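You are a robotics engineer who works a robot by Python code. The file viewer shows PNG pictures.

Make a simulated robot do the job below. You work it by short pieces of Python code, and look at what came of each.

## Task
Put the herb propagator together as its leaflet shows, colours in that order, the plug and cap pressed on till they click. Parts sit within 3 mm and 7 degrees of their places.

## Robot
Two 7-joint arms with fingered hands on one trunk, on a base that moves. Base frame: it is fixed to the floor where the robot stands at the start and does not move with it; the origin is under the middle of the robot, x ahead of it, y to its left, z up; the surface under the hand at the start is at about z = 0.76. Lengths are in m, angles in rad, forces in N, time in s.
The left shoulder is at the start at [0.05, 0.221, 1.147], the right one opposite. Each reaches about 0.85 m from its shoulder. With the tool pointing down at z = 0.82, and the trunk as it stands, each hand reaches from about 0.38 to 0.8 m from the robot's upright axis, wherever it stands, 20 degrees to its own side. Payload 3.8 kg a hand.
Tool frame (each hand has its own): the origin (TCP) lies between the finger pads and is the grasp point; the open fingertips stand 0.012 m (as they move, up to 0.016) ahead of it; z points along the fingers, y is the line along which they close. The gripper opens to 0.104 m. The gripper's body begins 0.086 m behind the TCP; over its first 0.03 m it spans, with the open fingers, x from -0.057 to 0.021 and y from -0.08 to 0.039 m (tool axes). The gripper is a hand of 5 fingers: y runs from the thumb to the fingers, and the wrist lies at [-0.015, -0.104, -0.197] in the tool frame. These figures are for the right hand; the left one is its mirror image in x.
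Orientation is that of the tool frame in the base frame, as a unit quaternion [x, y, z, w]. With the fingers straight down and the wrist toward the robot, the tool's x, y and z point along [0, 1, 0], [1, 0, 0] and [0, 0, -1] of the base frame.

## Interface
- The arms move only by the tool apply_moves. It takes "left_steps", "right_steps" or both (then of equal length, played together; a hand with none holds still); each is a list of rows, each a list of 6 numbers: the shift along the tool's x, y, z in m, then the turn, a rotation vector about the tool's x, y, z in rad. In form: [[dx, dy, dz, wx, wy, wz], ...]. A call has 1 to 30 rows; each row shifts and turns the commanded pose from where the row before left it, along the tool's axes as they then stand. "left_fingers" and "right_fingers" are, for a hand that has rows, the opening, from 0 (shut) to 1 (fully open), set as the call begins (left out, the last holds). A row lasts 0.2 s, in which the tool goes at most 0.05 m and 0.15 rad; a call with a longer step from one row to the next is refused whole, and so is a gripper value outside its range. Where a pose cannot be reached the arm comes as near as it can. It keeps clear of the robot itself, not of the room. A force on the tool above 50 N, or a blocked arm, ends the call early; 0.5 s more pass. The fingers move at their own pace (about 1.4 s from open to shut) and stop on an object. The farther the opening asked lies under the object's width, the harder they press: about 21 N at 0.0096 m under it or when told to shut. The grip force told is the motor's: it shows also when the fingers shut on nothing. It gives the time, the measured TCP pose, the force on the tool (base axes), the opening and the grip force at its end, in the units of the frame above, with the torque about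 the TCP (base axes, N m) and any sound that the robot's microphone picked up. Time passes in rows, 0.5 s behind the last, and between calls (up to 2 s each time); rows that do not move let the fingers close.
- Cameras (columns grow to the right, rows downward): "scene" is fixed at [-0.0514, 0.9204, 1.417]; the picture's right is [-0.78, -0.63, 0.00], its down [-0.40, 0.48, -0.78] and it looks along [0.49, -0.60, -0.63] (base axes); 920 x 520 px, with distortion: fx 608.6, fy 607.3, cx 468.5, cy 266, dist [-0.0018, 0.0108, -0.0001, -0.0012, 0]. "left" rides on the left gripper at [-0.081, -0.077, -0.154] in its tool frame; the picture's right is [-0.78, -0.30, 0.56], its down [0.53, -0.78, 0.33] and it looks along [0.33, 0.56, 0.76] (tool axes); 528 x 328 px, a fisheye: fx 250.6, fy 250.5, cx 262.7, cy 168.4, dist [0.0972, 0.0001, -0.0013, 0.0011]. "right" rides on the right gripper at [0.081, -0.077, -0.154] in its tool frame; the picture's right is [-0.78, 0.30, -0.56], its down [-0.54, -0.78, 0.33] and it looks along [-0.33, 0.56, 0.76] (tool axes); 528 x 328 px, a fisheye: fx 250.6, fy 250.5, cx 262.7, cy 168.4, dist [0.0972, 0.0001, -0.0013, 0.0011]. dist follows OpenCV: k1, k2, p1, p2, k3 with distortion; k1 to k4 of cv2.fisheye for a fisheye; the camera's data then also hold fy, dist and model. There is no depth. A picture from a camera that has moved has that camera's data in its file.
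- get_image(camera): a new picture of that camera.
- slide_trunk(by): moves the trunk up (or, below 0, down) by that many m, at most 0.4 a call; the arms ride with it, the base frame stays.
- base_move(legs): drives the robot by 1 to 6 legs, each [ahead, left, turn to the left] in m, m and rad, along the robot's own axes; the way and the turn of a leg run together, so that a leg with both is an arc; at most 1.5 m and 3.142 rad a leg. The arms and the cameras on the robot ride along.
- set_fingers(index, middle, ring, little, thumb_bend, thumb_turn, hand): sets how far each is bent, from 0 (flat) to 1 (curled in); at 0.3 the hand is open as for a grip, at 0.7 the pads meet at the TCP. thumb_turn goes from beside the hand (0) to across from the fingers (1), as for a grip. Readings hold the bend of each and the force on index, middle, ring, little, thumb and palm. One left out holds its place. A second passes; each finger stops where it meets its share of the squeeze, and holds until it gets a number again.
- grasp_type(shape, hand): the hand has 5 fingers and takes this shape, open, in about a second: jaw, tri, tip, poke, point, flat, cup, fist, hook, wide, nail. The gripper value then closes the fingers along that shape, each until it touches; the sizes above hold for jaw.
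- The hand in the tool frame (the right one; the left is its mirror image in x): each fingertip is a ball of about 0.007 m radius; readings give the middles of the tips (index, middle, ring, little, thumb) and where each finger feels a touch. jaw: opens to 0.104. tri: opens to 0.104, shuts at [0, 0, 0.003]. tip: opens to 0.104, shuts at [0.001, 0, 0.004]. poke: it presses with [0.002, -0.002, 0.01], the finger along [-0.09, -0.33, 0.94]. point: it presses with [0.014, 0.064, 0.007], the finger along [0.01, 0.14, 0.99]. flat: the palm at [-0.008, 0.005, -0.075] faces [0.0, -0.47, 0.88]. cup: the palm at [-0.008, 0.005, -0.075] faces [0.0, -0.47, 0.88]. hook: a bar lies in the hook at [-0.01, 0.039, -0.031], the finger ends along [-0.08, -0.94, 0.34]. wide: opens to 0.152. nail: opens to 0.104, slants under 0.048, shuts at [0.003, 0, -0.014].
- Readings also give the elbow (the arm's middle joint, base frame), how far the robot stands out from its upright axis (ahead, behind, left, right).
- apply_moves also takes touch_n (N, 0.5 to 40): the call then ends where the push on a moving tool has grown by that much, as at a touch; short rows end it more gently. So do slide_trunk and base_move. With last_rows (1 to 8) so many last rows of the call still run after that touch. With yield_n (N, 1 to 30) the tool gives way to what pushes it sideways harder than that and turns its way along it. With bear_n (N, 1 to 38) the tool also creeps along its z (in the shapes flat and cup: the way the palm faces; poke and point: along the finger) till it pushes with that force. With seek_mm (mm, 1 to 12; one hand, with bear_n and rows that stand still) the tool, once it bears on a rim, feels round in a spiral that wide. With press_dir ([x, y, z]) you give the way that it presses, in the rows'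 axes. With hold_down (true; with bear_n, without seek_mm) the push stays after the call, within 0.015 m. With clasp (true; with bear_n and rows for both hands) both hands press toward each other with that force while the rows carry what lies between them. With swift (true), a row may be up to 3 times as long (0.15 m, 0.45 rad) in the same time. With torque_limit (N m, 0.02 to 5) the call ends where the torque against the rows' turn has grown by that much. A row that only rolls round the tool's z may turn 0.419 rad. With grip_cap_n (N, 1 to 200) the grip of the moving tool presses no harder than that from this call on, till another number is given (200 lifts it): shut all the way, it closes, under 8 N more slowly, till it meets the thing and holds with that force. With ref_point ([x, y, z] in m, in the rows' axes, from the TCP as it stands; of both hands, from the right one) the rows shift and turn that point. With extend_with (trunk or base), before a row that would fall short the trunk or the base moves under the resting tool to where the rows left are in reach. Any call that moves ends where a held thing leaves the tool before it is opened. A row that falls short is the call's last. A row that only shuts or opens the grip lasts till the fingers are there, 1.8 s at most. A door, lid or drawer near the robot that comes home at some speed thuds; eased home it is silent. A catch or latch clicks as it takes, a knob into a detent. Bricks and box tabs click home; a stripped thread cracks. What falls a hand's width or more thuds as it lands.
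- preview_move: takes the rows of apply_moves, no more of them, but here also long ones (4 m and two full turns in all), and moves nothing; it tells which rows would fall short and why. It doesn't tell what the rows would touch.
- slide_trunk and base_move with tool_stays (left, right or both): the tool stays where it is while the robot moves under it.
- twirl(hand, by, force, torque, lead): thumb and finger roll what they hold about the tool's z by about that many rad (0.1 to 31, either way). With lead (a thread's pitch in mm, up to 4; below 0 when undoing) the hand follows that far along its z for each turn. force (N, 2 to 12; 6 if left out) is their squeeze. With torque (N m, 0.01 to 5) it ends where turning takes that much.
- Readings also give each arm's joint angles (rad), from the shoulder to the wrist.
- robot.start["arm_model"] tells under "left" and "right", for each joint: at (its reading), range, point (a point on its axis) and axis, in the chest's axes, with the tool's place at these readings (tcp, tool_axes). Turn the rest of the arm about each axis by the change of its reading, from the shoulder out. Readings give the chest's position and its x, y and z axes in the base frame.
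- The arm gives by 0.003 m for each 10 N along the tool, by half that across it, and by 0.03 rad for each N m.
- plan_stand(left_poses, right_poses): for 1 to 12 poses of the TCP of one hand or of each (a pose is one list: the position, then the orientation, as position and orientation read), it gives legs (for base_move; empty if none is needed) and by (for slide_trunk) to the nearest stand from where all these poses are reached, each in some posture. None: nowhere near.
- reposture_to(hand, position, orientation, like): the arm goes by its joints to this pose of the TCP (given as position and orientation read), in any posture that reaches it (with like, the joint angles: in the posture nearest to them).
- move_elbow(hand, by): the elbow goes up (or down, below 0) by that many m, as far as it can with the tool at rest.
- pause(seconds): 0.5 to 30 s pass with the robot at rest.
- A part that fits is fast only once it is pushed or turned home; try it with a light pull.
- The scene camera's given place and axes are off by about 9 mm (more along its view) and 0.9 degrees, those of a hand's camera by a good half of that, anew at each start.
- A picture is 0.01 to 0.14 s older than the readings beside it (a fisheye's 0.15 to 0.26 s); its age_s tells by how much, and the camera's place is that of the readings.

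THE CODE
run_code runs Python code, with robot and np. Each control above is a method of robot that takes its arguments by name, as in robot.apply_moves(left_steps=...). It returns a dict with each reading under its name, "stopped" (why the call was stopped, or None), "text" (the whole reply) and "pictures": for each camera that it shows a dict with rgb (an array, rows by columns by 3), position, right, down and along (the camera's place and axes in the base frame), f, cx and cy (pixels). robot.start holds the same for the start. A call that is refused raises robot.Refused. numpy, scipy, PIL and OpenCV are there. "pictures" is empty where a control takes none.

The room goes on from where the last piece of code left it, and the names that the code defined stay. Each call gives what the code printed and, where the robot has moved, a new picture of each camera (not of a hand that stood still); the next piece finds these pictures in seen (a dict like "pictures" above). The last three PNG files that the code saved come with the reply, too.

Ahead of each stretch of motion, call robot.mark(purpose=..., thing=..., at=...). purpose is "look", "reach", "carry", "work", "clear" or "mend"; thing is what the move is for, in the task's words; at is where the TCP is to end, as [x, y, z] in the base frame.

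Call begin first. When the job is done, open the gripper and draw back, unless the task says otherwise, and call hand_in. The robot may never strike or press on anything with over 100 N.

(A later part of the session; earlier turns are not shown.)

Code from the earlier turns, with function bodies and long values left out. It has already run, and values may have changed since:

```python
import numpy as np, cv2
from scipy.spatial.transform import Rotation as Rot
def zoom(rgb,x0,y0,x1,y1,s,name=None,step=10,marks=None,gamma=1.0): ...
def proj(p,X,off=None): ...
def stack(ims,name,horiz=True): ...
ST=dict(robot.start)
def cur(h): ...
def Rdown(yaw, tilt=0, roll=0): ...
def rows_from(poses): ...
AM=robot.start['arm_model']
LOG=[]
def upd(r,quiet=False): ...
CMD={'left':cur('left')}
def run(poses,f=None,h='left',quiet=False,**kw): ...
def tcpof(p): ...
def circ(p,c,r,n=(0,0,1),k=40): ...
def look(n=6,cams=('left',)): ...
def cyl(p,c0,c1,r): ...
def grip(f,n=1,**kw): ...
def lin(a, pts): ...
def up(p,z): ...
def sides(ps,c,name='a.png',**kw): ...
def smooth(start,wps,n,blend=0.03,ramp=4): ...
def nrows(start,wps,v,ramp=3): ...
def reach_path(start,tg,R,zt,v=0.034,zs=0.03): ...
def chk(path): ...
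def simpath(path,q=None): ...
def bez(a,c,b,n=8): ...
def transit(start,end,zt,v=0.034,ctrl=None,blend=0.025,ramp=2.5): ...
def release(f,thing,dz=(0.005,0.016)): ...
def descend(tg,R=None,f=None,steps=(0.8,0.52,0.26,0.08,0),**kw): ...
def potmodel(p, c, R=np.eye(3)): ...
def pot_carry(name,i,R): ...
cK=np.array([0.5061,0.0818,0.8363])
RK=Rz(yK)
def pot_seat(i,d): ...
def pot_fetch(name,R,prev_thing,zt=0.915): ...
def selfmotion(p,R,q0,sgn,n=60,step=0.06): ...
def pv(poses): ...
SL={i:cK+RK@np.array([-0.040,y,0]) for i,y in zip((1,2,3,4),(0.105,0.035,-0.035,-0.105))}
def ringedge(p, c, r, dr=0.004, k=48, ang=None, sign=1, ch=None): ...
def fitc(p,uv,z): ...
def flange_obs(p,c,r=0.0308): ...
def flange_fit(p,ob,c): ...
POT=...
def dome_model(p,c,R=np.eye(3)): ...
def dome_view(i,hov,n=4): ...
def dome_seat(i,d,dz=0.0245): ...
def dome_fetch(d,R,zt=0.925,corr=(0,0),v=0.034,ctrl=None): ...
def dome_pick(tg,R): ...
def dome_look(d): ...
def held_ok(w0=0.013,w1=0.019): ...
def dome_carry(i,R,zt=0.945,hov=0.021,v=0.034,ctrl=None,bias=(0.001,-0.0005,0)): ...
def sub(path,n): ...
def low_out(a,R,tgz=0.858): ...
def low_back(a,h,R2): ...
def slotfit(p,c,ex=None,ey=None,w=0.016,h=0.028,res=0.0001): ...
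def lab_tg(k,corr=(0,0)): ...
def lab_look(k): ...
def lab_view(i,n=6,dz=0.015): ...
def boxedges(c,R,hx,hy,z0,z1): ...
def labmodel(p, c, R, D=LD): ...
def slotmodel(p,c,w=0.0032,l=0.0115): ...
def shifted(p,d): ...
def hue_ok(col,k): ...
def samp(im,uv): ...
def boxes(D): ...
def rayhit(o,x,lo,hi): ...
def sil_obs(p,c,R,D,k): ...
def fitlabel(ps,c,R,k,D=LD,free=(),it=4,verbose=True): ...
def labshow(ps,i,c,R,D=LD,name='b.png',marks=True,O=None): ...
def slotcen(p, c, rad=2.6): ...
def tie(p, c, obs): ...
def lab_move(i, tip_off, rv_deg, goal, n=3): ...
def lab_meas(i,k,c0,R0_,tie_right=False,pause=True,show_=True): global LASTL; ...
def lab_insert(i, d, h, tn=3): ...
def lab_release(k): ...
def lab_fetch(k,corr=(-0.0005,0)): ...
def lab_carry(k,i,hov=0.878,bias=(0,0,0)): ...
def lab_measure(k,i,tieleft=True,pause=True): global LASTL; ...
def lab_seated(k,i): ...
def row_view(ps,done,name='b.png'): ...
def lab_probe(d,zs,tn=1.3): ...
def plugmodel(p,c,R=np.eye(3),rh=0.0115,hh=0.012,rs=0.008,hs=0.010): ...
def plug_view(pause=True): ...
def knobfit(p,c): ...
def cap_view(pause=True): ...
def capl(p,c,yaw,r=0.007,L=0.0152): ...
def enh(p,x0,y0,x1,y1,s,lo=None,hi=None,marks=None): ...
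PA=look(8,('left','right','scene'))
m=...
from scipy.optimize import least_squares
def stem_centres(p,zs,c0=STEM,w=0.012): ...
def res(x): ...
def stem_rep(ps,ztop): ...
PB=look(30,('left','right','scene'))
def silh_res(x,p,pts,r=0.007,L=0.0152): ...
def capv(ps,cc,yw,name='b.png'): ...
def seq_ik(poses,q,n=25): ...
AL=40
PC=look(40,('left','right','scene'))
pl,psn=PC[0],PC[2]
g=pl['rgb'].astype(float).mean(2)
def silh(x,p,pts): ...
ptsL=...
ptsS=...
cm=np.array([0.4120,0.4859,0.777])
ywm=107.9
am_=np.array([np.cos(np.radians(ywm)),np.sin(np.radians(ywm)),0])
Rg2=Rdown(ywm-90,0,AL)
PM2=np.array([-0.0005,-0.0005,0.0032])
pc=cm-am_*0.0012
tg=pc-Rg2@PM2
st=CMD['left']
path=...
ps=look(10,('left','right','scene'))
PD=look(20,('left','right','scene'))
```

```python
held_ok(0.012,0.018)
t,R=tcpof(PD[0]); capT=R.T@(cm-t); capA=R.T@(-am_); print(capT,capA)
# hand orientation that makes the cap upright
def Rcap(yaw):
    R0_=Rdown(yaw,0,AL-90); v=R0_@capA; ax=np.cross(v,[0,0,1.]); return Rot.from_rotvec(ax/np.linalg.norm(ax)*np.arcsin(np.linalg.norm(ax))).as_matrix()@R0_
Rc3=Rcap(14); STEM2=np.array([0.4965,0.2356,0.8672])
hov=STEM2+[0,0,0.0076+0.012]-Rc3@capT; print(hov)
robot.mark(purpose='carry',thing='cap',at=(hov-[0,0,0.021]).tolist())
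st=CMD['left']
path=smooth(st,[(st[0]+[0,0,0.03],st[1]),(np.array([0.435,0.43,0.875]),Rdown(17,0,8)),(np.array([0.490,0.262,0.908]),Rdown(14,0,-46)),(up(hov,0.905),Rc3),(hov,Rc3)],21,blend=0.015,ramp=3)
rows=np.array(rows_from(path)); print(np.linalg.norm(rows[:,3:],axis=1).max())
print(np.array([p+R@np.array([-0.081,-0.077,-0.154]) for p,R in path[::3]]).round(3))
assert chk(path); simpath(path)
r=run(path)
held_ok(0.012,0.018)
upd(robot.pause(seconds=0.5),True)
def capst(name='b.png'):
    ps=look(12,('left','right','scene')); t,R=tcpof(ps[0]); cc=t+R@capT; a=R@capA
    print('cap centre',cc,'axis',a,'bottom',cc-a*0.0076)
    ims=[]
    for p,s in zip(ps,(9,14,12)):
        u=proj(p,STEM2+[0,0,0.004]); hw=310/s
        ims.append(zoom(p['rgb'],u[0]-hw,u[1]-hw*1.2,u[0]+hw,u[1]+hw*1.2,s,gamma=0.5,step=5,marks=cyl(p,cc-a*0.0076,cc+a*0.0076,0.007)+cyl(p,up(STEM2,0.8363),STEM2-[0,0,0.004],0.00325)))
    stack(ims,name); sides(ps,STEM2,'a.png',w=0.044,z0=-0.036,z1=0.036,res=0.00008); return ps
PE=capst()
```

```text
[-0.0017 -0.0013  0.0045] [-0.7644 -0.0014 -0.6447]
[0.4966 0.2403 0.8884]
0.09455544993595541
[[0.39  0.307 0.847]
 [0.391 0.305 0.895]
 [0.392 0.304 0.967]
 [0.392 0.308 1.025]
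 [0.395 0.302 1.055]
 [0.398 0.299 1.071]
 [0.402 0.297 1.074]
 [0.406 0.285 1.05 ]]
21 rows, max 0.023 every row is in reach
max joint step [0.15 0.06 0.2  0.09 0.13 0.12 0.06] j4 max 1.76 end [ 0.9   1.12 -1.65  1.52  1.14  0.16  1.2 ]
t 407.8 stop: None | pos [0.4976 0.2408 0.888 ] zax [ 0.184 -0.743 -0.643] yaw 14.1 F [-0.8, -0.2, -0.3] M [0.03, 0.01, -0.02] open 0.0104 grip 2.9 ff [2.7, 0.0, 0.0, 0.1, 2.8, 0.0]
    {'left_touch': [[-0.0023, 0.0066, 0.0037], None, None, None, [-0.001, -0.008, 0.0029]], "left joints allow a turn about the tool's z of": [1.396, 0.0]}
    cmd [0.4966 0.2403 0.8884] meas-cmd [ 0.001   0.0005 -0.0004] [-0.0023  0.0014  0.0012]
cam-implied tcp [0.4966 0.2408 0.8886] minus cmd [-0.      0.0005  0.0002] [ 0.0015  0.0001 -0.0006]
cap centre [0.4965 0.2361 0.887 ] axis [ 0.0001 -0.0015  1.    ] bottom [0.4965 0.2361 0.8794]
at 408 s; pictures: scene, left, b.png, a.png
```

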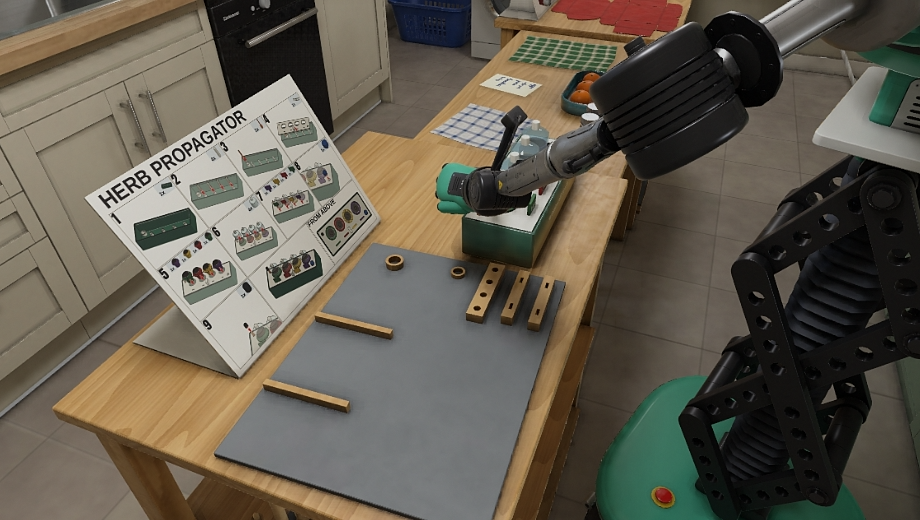

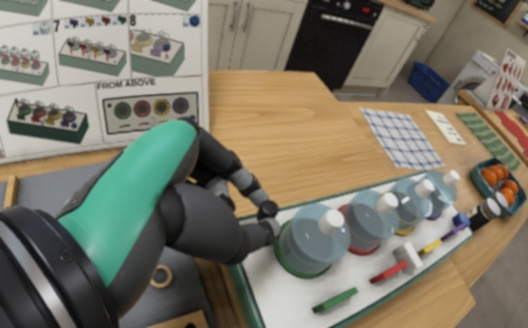

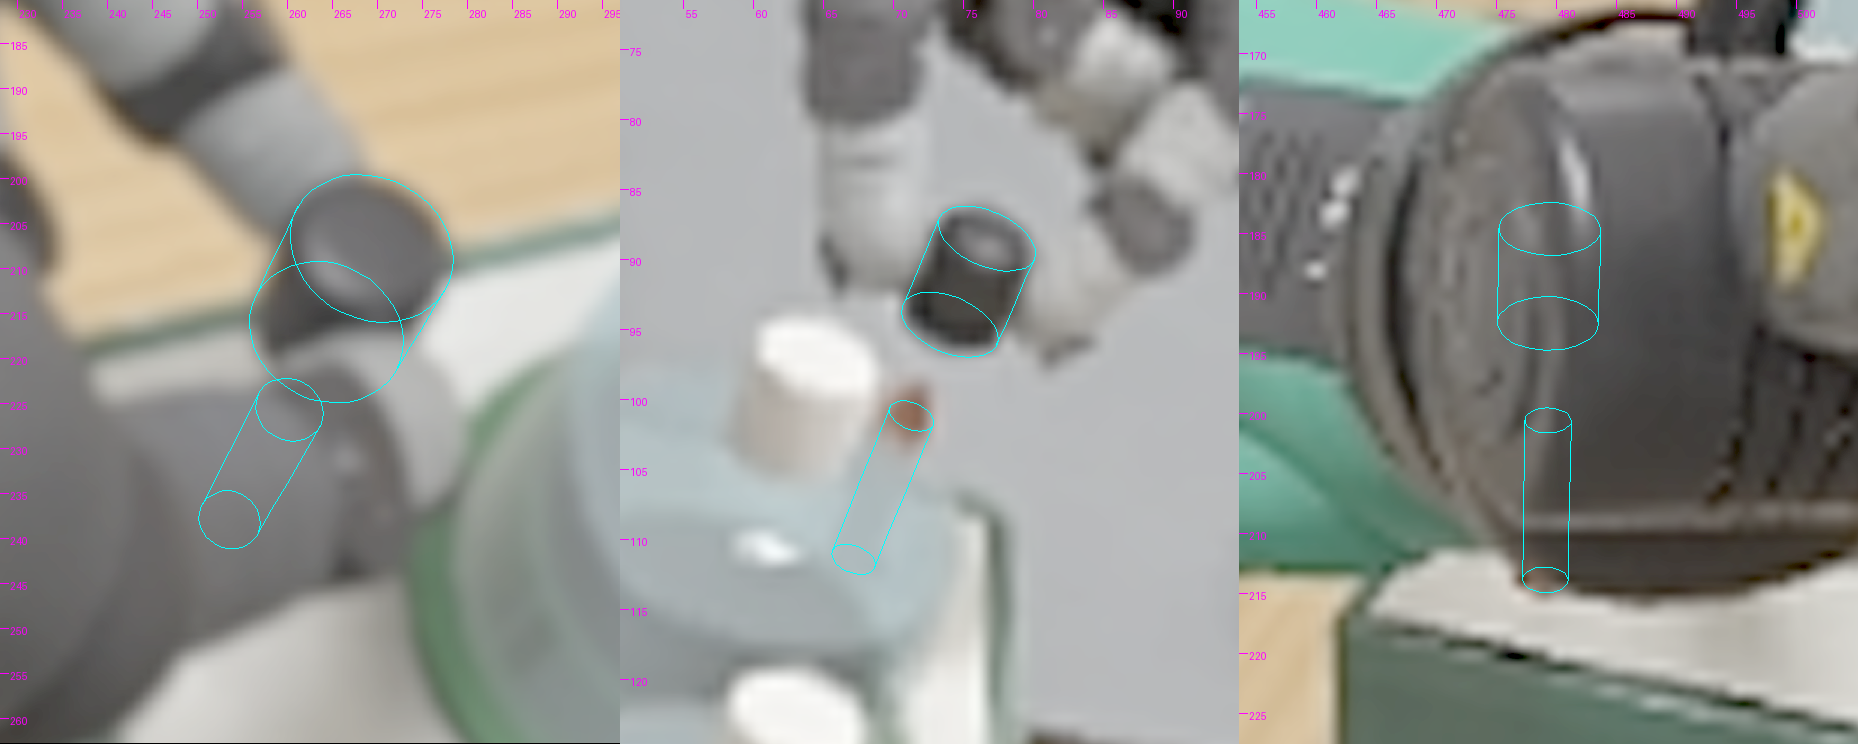

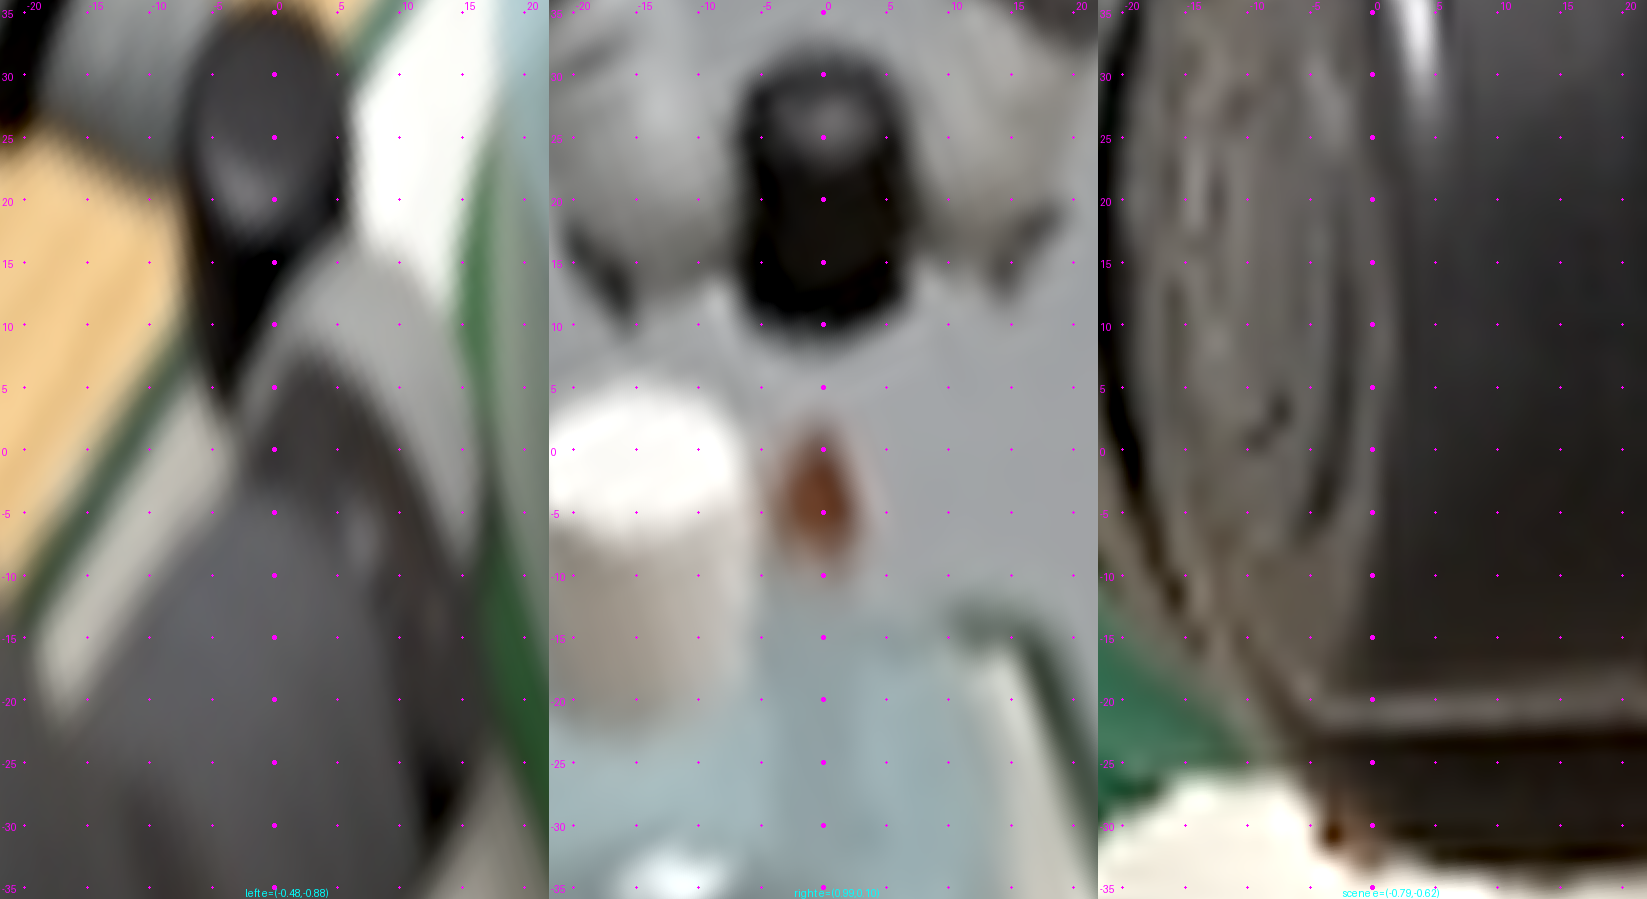

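```python
print(ST['left_joint angles'],np.array(AM['left']['range']).round(2).tolist())
for i in (1,2,3,4):
    print(i,POT[i][:2],[ (p['cam'],np.round(knobfit(p,POT[i]),4)) for p in PE[:2]])
print([np.round(knobfit(p,POT[1]),4) for p in PB[:2]],[np.round(knobfit(p,POT[1]),4) for p in PA])
pl=PE[0]
m=sum([dome_model(pl,up(POT[i],0.8393)) for i in (1,2)],[])+labmodel(pl,SL[1],RK)[:12]+[proj(pl,np.array([cK+RK@np.array([x,0.166,0]) for x in np.linspace(-0.05,0.05,9)]))]
zoom(pl['rgb'],215,180,405,325,8,'a.png',gamma=0.7,marks=m)
```

```text
[0.862, 1.119, -1.606, 1.515, 1.091, 0.148, 1.234] [[-1.15, 2.97], [-0.4, 2.57], [-2.57, 2.57], [0.03, 2.51], [-2.86, 2.86], [-2.01, 2.01], [-3.0, 3.0]]
Traceback (most recent call last):
  File "code168", line 4, in <module>
    print(i,POT[i][:2],[ (p['cam'],np.round(knobfit(p,POT[i]),4)) for p in PE[:2]])
                                   ~~~~~~~~^^^^^^^^^^^^^^^^^^^^^
ValueError: setting an array element with a sequence. The requested array has an inhomogeneous shape after 1 dimensions. The detected shape was (2,) + inhomogeneous part.
at 408 s; pictures: none, as the robot has not moved
```

```python
for i in (1,2,3,4):
    print(i,POT[i][:2],[ (p['cam'],knobfit(p,POT[i])) for p in PE[:2]])
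print([knobfit(p,POT[1]) for p in PB[:2]],[knobfit(p,POT[1]) for p in PA])
pl=PE[0]
m=sum([dome_model(pl,up(POT[i],0.8393)) for i in (1,2)],[])+labmodel(pl,SL[1],RK)[:12]+[proj(pl,np.array([cK+RK@np.array([x,0.166,0]) for x in np.linspace(-0.05,0.05,9)]))]
zoom(pl['rgb'],215,180,405,325,8,'a.png',gamma=0.7,marks=m)
```

```text
1 [0.4889 0.186 ] [('left', (array([0.488 , 0.1858, 0.0079]), np.float64(0.00034247057088935797))), ('right', (array([0.4883, 0.1851, 0.0077]), np.float64(0.0007879048704162423)))]
2 [0.51   0.1191] [('left', (array([0.5089, 0.1202, 0.0079]), np.float64(0.0005315470518154816))), ('right', (array([0.5092, 0.1199, 0.0076]), np.float64(0.0002961517968354263)))]
3 [0.5319 0.0541] [('left', (array([0.5316, 0.0548, 0.0082]), np.float64(0.00041570692007105613))), ('right', (array([0.5323, 0.0544, 0.0076]), np.float64(0.00019254857165936125)))]
4 [ 0.554  -0.0138] [('left', (array([ 0.5534, -0.0108,  0.008 ]), np.float64(0.0004902944895719103))), ('right', (array([ 0.5537, -0.0114,  0.0076]), np.float64(0.0002265475866666366)))]
[(array([0.4868, 0.1845, 0.0077]), np.float64(0.0003002929951643867)), (array([0.4883, 0.1852, 0.0076]), np.float64(0.0007702923681102944))] [(array([0.4875, 0.1854, 0.0076]), np.float64(0.0001659041058515163)), (array([0.4893, 0.1851, 0.0081]), np.float64(0.0009688580136295564)), (array([0.4892, 0.1854, 0.0077]), np.float64(0.0011317541182158078))]
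at 408 s; pictures: a.png
```

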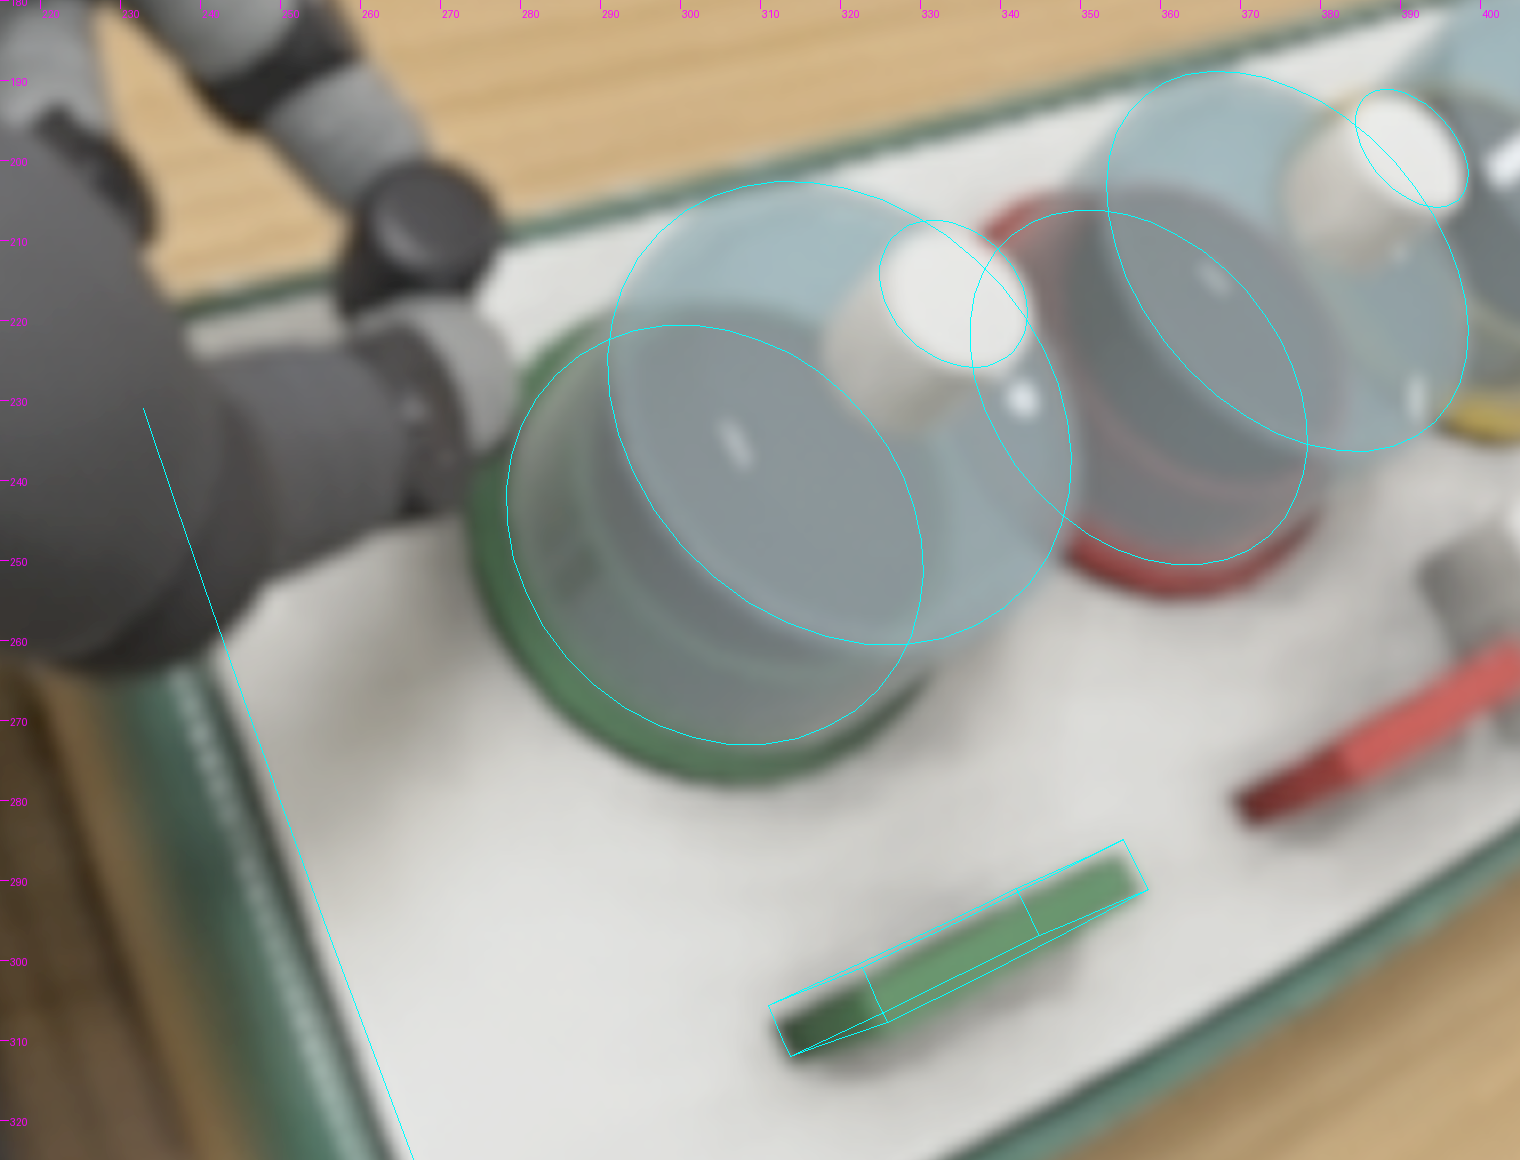

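```python
st=CMD['left']; d=np.array([-0.0001,-0.0003,0])
r=run(lin(st,[st[0]+d+[0,0,-z] for z in (0.004,0.009,0.013,0.016,0.019,0.0215,0.024)]),touch_n=2.0)
upd(robot.pause(seconds=0.5),True); print(ST['left_position'],ST['left_mean force'],ST['left_touch'],ST['left_grip_force'])
PE2=capst()
```

```text
t 410.5 stop: stopped in row 7 (left hand): the force on the tool changed by as much as was asked; the commanded pose now lies on the row's line, as far along as the tool got | pos [0.4967 0.2409 0.8657] zax [ 0.184 -0.74  -0.646] yaw 14.0 F [0.0, -0.3, 1.4] M [-0.02, 0.0, 0.02] open 0.0094 grip 3.2 ff [2.9, 0.1, 0.0, 0.1, 2.9, 0.1]
    {'left_touch': [[-0.0003, 0.0076, 0.0038], None, None, None, [0.0008, -0.0068, 0.0029]], "left joints allow a turn about the tool's z of": [1.222, 0.0], 'stopped in row 7 (left hand)': "the force on the tool changed by as much as was asked; the commanded pose now lies on the row's line, as far along as the tool got"}
    cmd [0.4967 0.2409 0.8657] meas-cmd [0. 0. 0.] [0. 0. 0.]
[0.4966, 0.2409, 0.8657] [0.05, -0.01, 1.24] [[-0.0007, 0.0069, 0.0046], None, None, None, [-0.0002, -0.0071, 0.003]] 3.2
cam-implied tcp [0.4969 0.2396 0.8657] minus cmd [ 0.0002 -0.0013 -0.    ] [-0.0029  0.0015 -0.0011]
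cap centre [0.4967 0.2348 0.8641] axis [0.0016 0.0006 1.    ] bottom [0.4967 0.2348 0.8565]
at 411 s; pictures: scene, left, b.png, a.png
```

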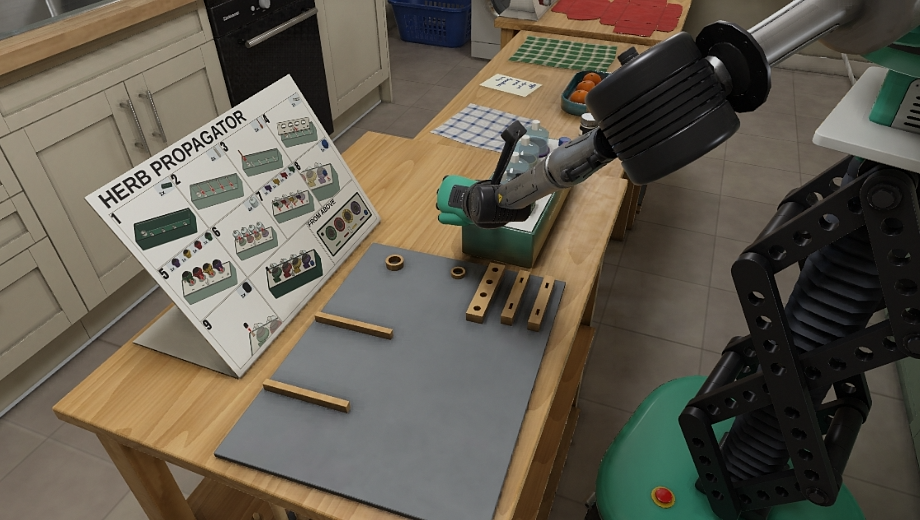

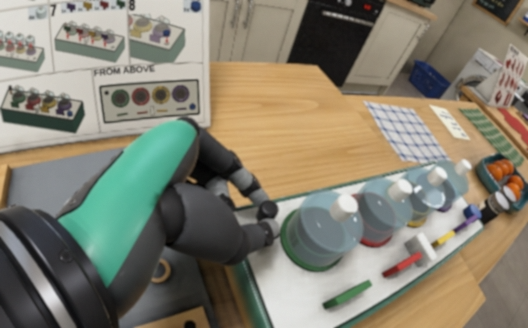

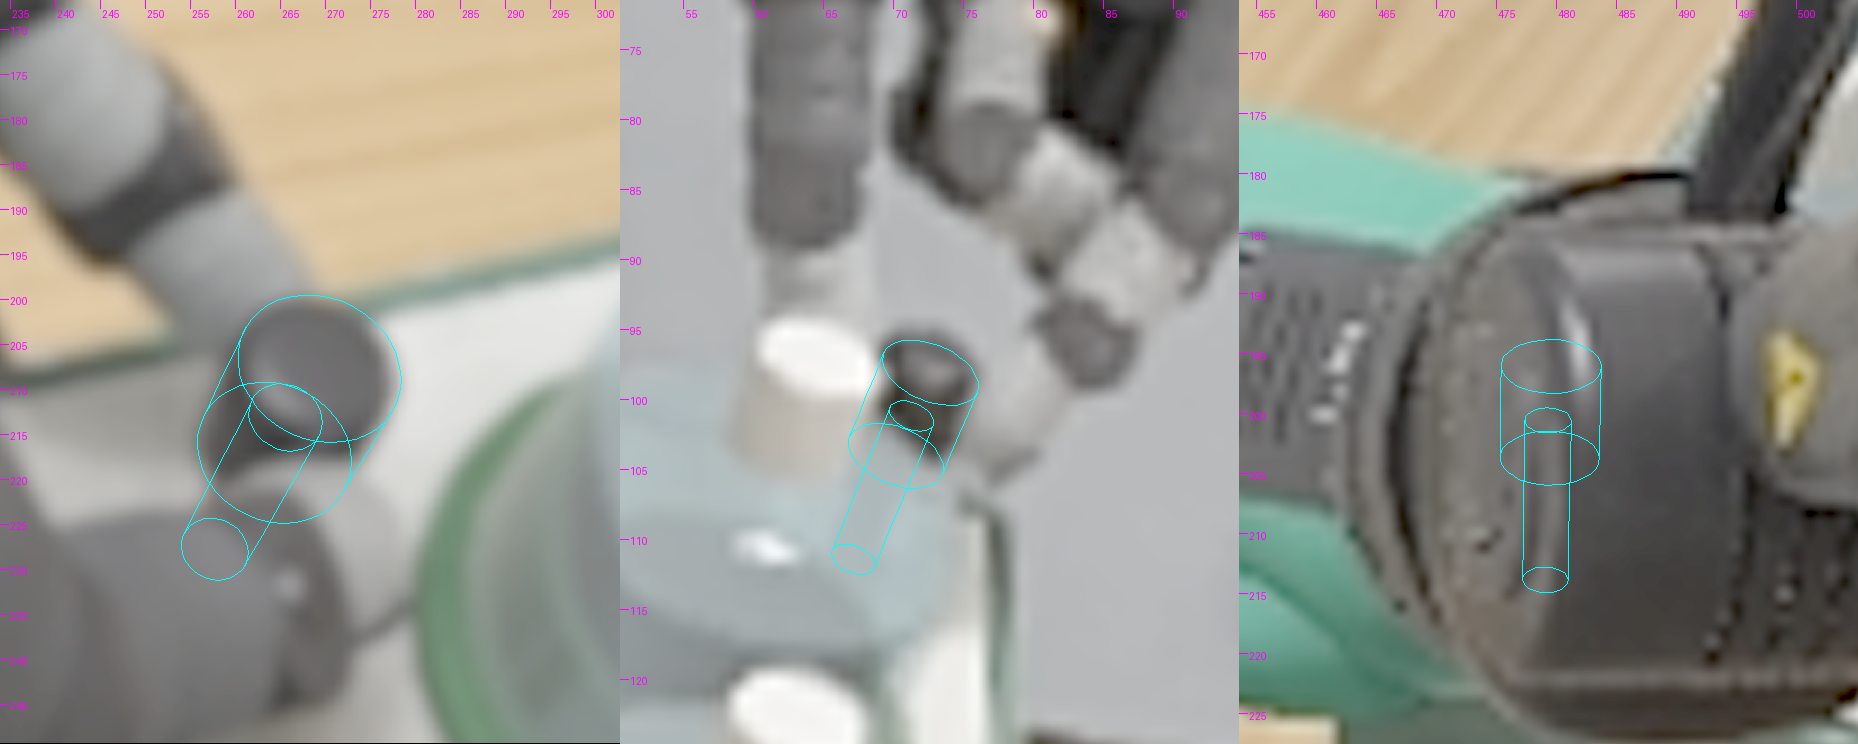

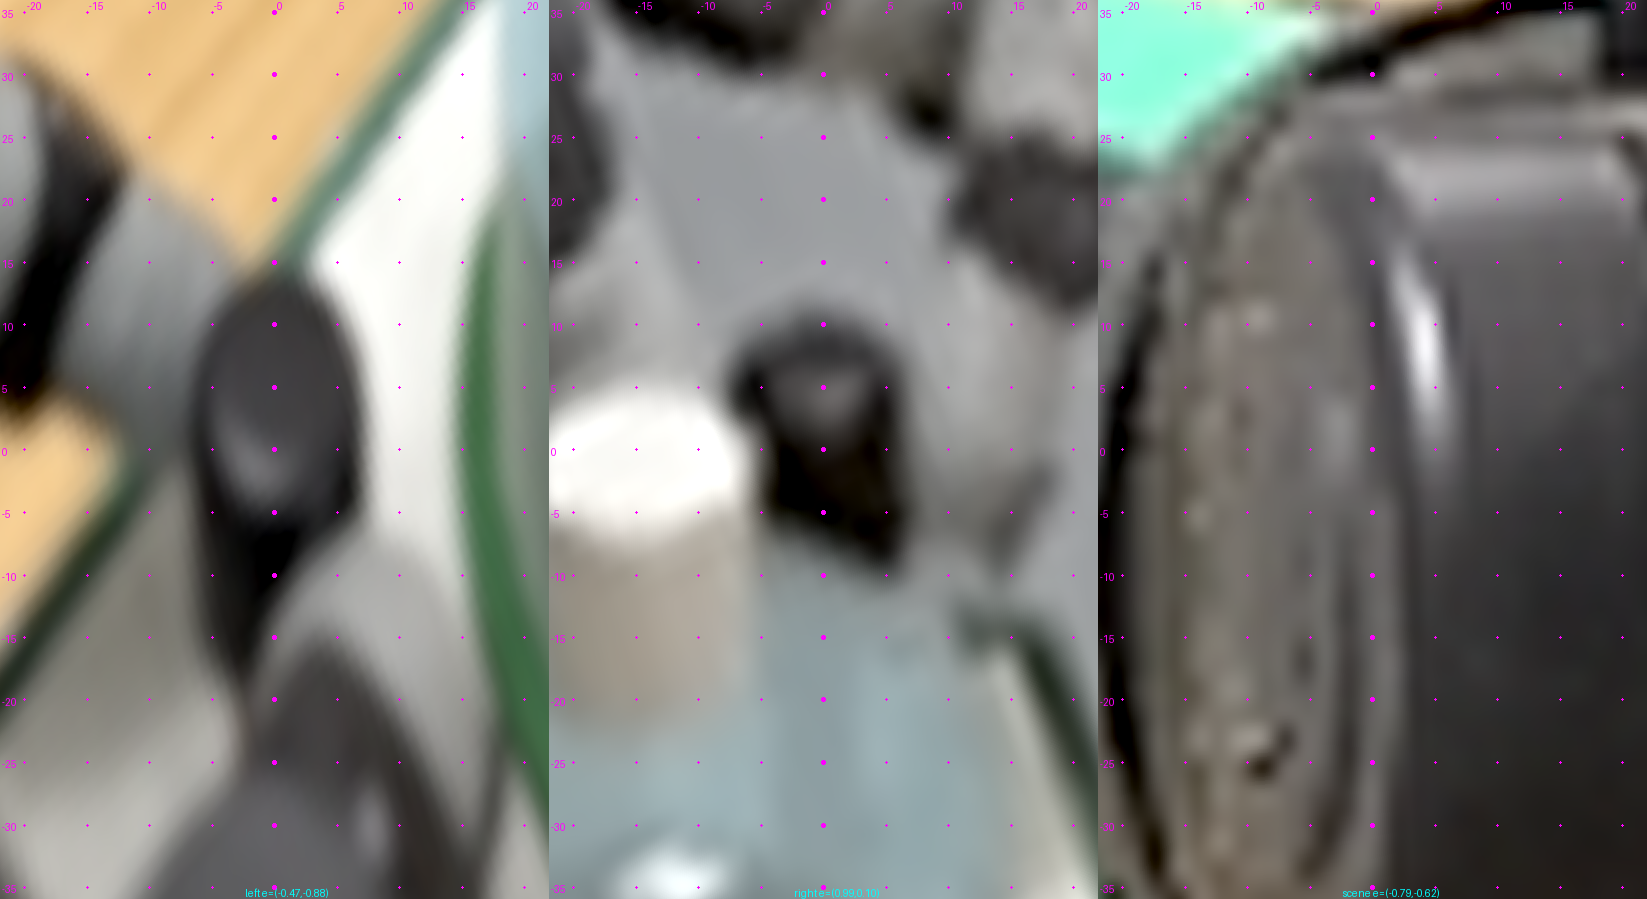

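```python
for i,l in enumerate(LOG):
    if l.get('t',0)>335 and l.get('t',0)<367:
        print(i,l['t'],l.get('heard'),l['left_position'],l['left_contact_force'],l.get('left_mean force'),l['left_grip_force'],l['left_opening'],(l['stopped'] or '')[:30])
fd=np.array([0.09,-0.33,0.94]); fd/=np.linalg.norm(fd); PKT=np.array([-0.002,-0.002,0.010])
def Rpoke(yaw):
    R0_=Rdown(yaw,19,-5); v=R0_@fd; ax=np.cross(v,[0,0,-1.]); print('resid deg',np.degrees(np.linalg.norm(ax))); return Rot.from_rotvec(ax).as_matrix()@R0_
Rp=Rpoke(10)
CT=np.array([0.4966,0.2354,0.8725])
tp=CT+[0,0,0.008]-Rp@PKT; print(tp)
st=CMD['left']
path=smooth((st[0]+[0,0,0.025],st[1]),[(tp+[0,0,0.008],Rp),(tp,Rp)],10,blend=0.005,ramp=2)
simpath(path)
print(pv([st]+path))
```

```text
153 336.2 None [0.5197, -0.0654, 0.861] [-0.1, 0.3, -0.7] None 15.2 0.017 
154 336.7 None [0.5202, -0.0659, 0.8614] [-0.1, -0.2, -0.1] [0.09, 0.15, 0.05] 15.1 0.017 
155 338.8 None [0.5205, -0.0674, 0.852] [-0.5, 0.2, 1.6] None 15.2 0.0169 stopped in row 8 (left hand): 
156 341.5 snap [0.5203, -0.0683, 0.8489] [0.5, -0.6, 2.6] None 15.1 0.0169 stopped in row 11 (left hand):
157 342.5 None [0.5205, -0.0674, 0.8471] [1.1, 0.2, -0.6] [1.68, -0.34, -0.86] 14.8 0.016 
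158 344.5 None [0.5198, -0.0661, 0.8686] [0.5, -0.3, -1.3] None 0.0 0.0292 
159 349.0 None [0.5542, 0.3999, 0.8101] [0.3, 0.0, 1.2] None 0.1 0.0292 
160 349.5 None [0.5543, 0.3998, 0.8102] [0.6, -0.2, 0.3] [0.18, -0.28, 0.15] 0.2 0.0292 
161 350.8 None [0.557, 0.4007, 0.7823] [-1.2, 0.0, 1.6] None 0.0 0.0294 
162 352.3 None [0.5579, 0.4018, 0.7815] [0.2, -0.4, -1.1] [0.1, 0.16, 0.72] 12.8 0.0094 
163 355.4 None [0.4981, 0.236, 0.8853] [1.0, -0.7, 0.2] None 12.7 0.0089 
164 355.9 None [0.4982, 0.2358, 0.8854] [0.0, 0.0, 0.1] [-0.47, -0.17, -0.32] 12.9 0.0089 
165 359.1 None [0.4993, 0.2361, 0.8684] [0.9, 0.5, 2.6] None 13.6 0.0083 stopped in row 13 (left hand):
166 361.5 None [0.4998, 0.2363, 0.8553] [-0.7, 1.5, 7.1] None 13.3 0.0063 
167 365.7 None [0.4993, 0.2359, 0.8886] [0.5, 0.6, 0.3] None 0.0 0.0135 
168 366.2 None [0.4992, 0.2359, 0.8885] [-0.3, 0.1, 0.6] [0.06, -0.08, -0.22] 0.0 0.0113 
resid deg 0.515222684123353
[0.4948 0.2381 0.8904]
max joint step [0.47 0.08 0.64 0.1  0.29 0.24 0.2 ] j4 max 1.86 end [ 0.02  0.68 -0.48  1.84 -0.17 -0.77  1.09]
every row is in reach
at 411 s; pictures: scene
```

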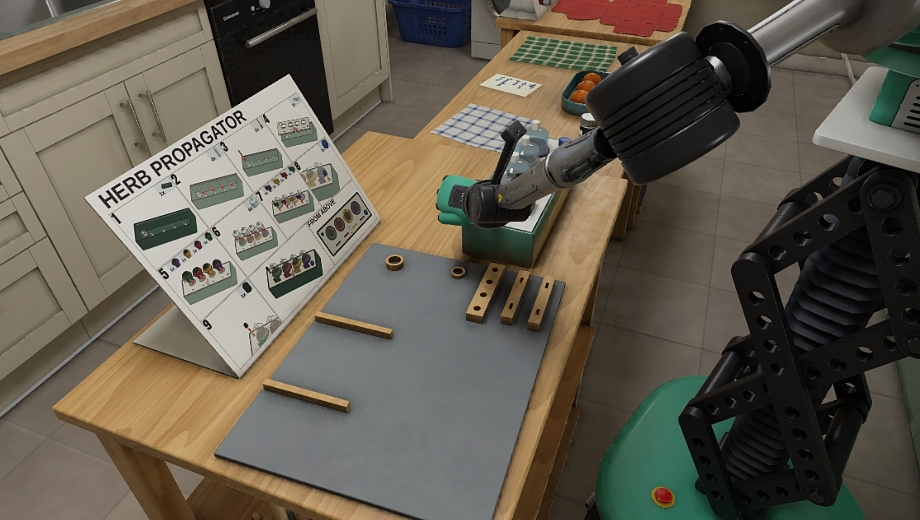

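```python
for yaw in (0,14,28):
    Rp=Rpoke(yaw); tp=CT+[0,0,0.008]-Rp@PKT
    for mid in (None,Rdown((14+yaw)/2,0,-22),Rdown(14,-4,-25)):
        wps=([] if mid is None else [(tp+[0,0.002,0.008],mid)])+[(tp+[0,0,0.006],Rp),(tp,Rp)]
        path=smooth((st[0]+[0,0,0.025],st[1]),wps,12,blend=0.005,ramp=2); simpath(path)
```

```text
resid deg 0.5152226841233531
max joint step [0.28 0.07 0.37 0.09 0.19 0.15 0.24] j4 max 1.83 end [ 0.04  0.79 -0.5   1.82  0.02 -0.61  0.95]
max joint step [0.12 0.06 0.19 0.09 0.19 0.15 0.11] j4 max 1.83 end [ 0.38  1.02 -0.99  1.82 -0.13 -0.62  1.44]
max joint step [0.21 0.06 0.31 0.1  0.15 0.2  0.09] j4 max 1.83 end [ 0.36  1.01 -0.96  1.82 -0.12 -0.62  1.42]
resid deg 0.5152226841233514
max joint step [0.44 0.08 0.59 0.1  0.28 0.22 0.23] j4 max 1.85 end [ 0.01  0.64 -0.47  1.84 -0.23 -0.84  1.13]
max joint step [0.28 0.06 0.4  0.1  0.19 0.2  0.12] j4 max 1.86 end [ 0.27  0.88 -0.84  1.84 -0.22 -0.9   1.48]
max joint step [0.21 0.06 0.3  0.1  0.2  0.19 0.1 ] j4 max 1.86 end [ 0.38  0.93 -1.    1.84 -0.21 -0.92  1.58]
resid deg 0.5152226841233519
max joint step [0.51 0.09 0.68 0.1  0.29 0.26 0.13] j4 max 1.85 end [ 0.05  0.51 -0.5   1.82 -0.42 -1.08  1.29]
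max joint step [0.39 0.06 0.54 0.1  0.23 0.26 0.1 ] j4 max 1.85 end [ 0.25  0.73 -0.8   1.82 -0.31 -1.16  1.54]
max joint step [0.22 0.06 0.33 0.1  0.22 0.21 0.15] j4 max 1.85 end [ 0.42  0.82 -1.03  1.82 -0.24 -1.2   1.69]
at 411 s; pictures: none, as the robot has not moved
```

```python
st=CMD['left']
robot.mark(purpose='clear',thing='cap',at=(st[0]+[0,0,0.025]).tolist())
r=grip(0.21,n=1)
assert max(ST['left_finger forces'])<0.6
Rp=Rpoke(2); tp=CT+[0,0,0.013]-Rp@PKT; print(tp)
robot.mark(purpose='reach',thing='cap',at=tp.tolist())
path=smooth(st,[(st[0]+[0,0,0.027],st[1]),(tp+[0,0.002,0.003],Rdown(8,0,-22)),(tp,Rp)],14,blend=0.006,ramp=2)
print([round(float(p[2]),3) for p,_ in path]); assert chk(path); simpath(path)
r=run(path)
r=robot.grasp_type(shape='poke',hand='left'); upd(r,True); print(r['text'][:900])
upd(robot.pause(seconds=0.5),True)
PG2=look(12,('left','right','scene'))
t,R=cur('left'); print(t,t+R@PKT,t+R@np.array(ST['left_fingertips'][0]))
sides(PG2,STEM2,'a.png',w=0.044,z0=-0.036,z1=0.04,res=0.00008)
```

```text
t 412.5 stop: None | pos [0.4966 0.2408 0.8653] zax [ 0.184 -0.74  -0.646] yaw 14.0 F [-0.7, -0.9, -0.5] M [0.01, 0.0, 0.01] open 0.0197 grip 0.1 ff [0.1, 0.0, 0.0, 0.0, 0.0, 0.0]
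    {'left_mean force': [-0.04, 0.17, 0.46], "left joints allow a turn about the tool's z of": [1.222, 0.0]}
    cmd [0.4967 0.2409 0.8657] meas-cmd [-0.0001 -0.0001 -0.0004] [0. 0. 0.]
resid deg 0.5152226841233553
[0.4952 0.2383 0.8954]
[0.866, 0.872, 0.893, 0.894, 0.895, 0.896, 0.897, 0.898, 0.898, 0.898, 0.897, 0.897, 0.896, 0.895, 0.895]
14 rows, max 0.021 every row is in reach
max joint step [0.13 0.05 0.2  0.08 0.17 0.14 0.12] j4 max 1.84 end [ 0.37  1.01 -0.97  1.84 -0.13 -0.67  1.44]
t 415.7 stop: None | pos [0.4956 0.2379 0.8951] zax [ 0.33  -0.082 -0.94 ] yaw 2.3 F [-0.4, -1.0, -0.4] M [0.01, -0.02, 0.02] open 0.0199 grip 0.1 ff [0.1, 0.0, 0.0, 0.0, 0.0, 0.0]
    {"left joints allow a turn about the tool's z of": [5.585, -3.665]}
    cmd [0.4952 0.2383 0.8954] meas-cmd [ 0.0004 -0.0004 -0.0003] [-0.0004  0.0024  0.0029]
t: 417.3
left_position: [0.4954, 0.2379, 0.8951]
left_orientation: [0.689, 0.705, 0.087, 0.147]
left_contact_force: [0.1, -0.5, 0.2]
left_moment: [-0.01, -0.01, -0.01]
left_opening: 0.0
left_grip_force: 0.0
left_shape: poke
left_bend: [0.69, 0.92, 0.94, 0.93, 1.0, 0.95]
left_finger forces: [0.0, 0.0, 0.0, 0.0, 0.0, 0.0]
left_fingertips: [[-0.0029, 0.0037, 0.0043], [0.0092, -0.0023, -0.0458], [0.0253, -0.0071, -0.0532], [0.0379, -0.0094, -0.0571], [-0.0094, -0.0007, -0.0384]]
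left_joint angles: [0.349, 1.007, -0.941, 1.841, -0.117, -0.675, 1.417]
left_elbow: [0.0864, 0.4564, 1.1617]
right_position: [0.6774, -0.1359, 1.0952]
right_orientation: [0.162, 0.954, 0.241, 0.07]
right_contact_force: [0.0, -0.2, 0.1]
right_moment: [-0.02, 0.04, 0.0]
right_opening: 0.1037
right_grip_force: 0.1
right_shape: jaw
right_bend: [0.3, 0.3, 0.3, 0.3, 0.3, 0.97]
right_finger forces: [0.1, 0.0, 0.0, 0.0, 0.0,
cam-implied tcp [0.4947 0.2382 0.8952] minus cmd [-0.0005 -0.0001 -0.0001] [0.0006 0.0048 0.0007]
[0.4955 0.238  0.8949] [0.4969 0.2351 0.885 ] [0.497  0.2355 0.8926]
at 418 s; pictures: scene, left, a.png
```

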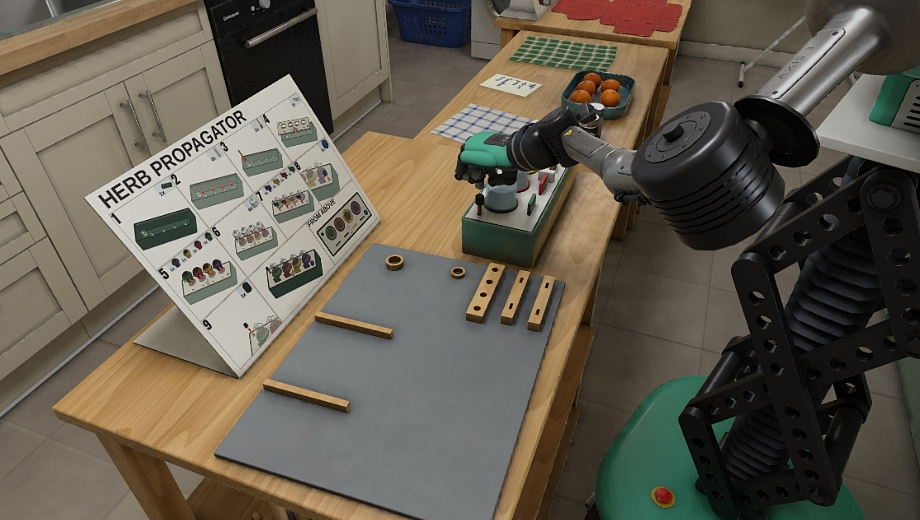

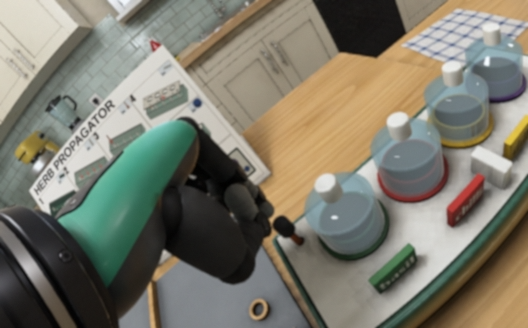

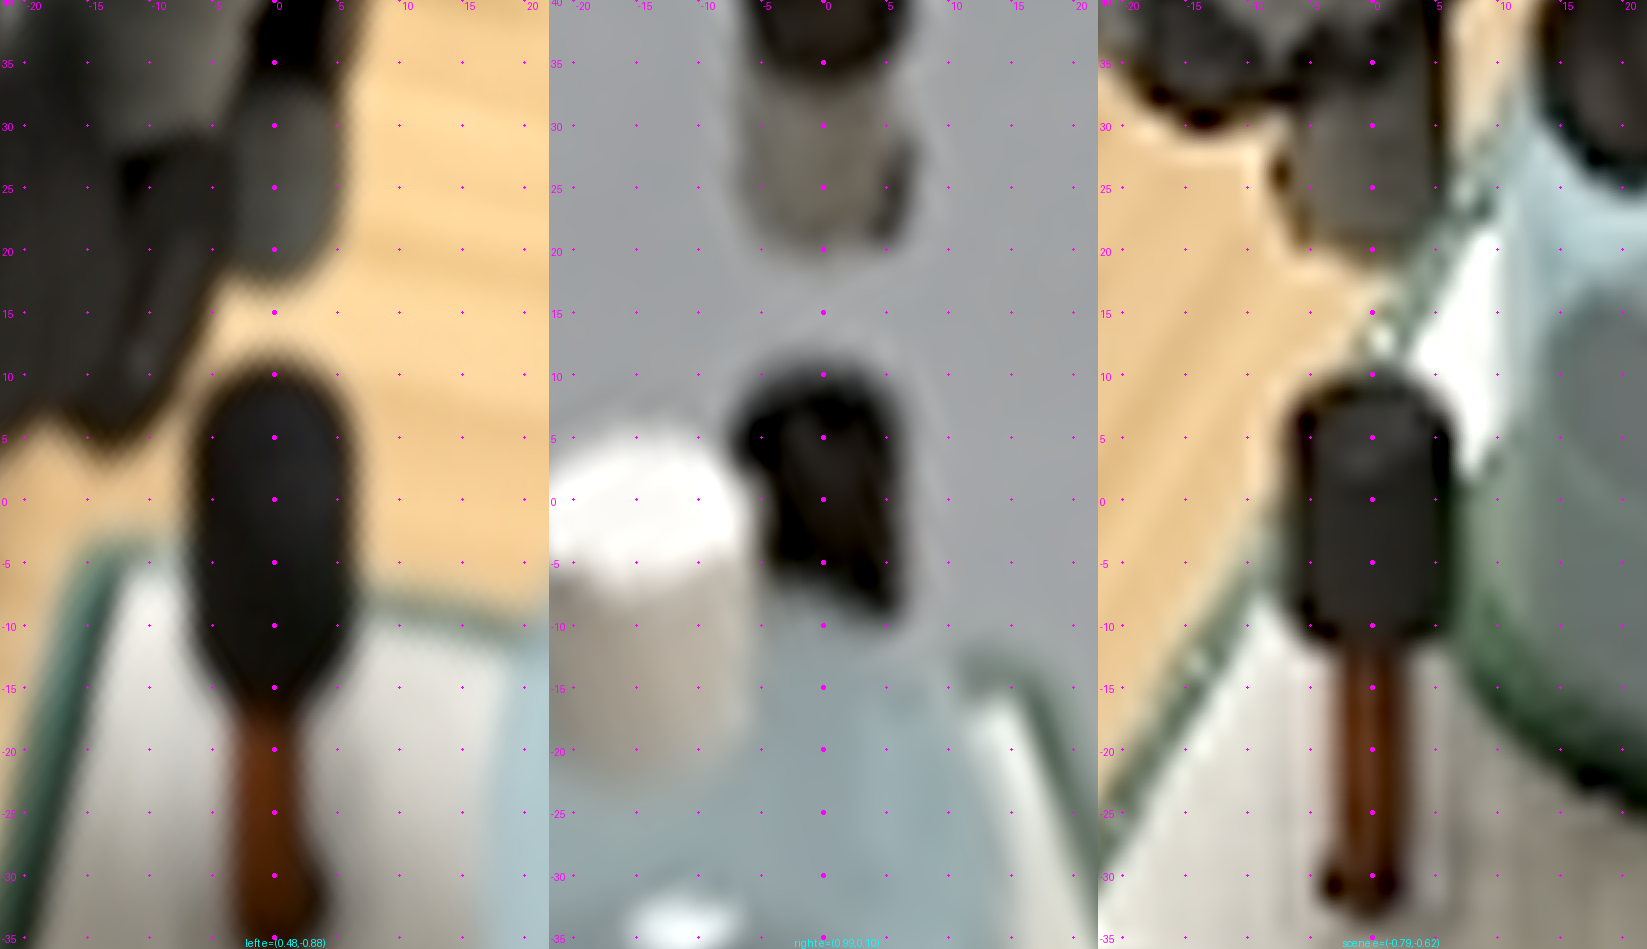

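```python
st=CMD['left']; d=np.array([-0.0002,0.0001,0])
robot.mark(purpose='work',thing='cap',at=(st[0]+d+[0,0,-0.016]).tolist())
zs=[0.004,0.008,0.011]+list(0.011+0.0013*np.arange(1,11))
r=run(lin(st,[st[0]+d+[0,0,-z] for z in zs]),touch_n=22)
print('heard',r.get('heard'))
PH=look(12,('left','right','scene'))
t,R=cur('left'); print(t,t+R@PKT,t+R@np.array(ST['left_fingertips'][0]))
sides(PH,STEM2,'a.png',w=0.044,z0=-0.036,z1=0.04,res=0.00008)
```

```text
t 420.8 stop: None | pos [0.4956 0.2369 0.8801] zax [ 0.341 -0.083 -0.937] yaw 2.2 F [0.6, 1.1, 13.0] M [-0.01, -0.11, -0.04] open 0.0 grip 0.1 ff [11.7, 0.0, 0.0, 0.0, 0.0, 0.0]
    {'left_touch': [[-0.001, 0.0038, 0.0109], None, None, None, None], "left joints allow a turn about the tool's z of": [5.585, -3.665]}
    cmd [0.495  0.2384 0.8714] meas-cmd [ 0.0006 -0.0015  0.0087] [ 0.0001 -0.0094  0.0006]
heard None
cam-implied tcp [0.4957 0.237  0.8804] minus cmd [ 0.0007 -0.0014  0.009 ] [-0.001  -0.0094  0.0005]
[0.4956 0.2369 0.8801] [0.4971 0.234  0.8702] [0.5005 0.2347 0.8771]
at 421 s; pictures: scene, left, a.png
```

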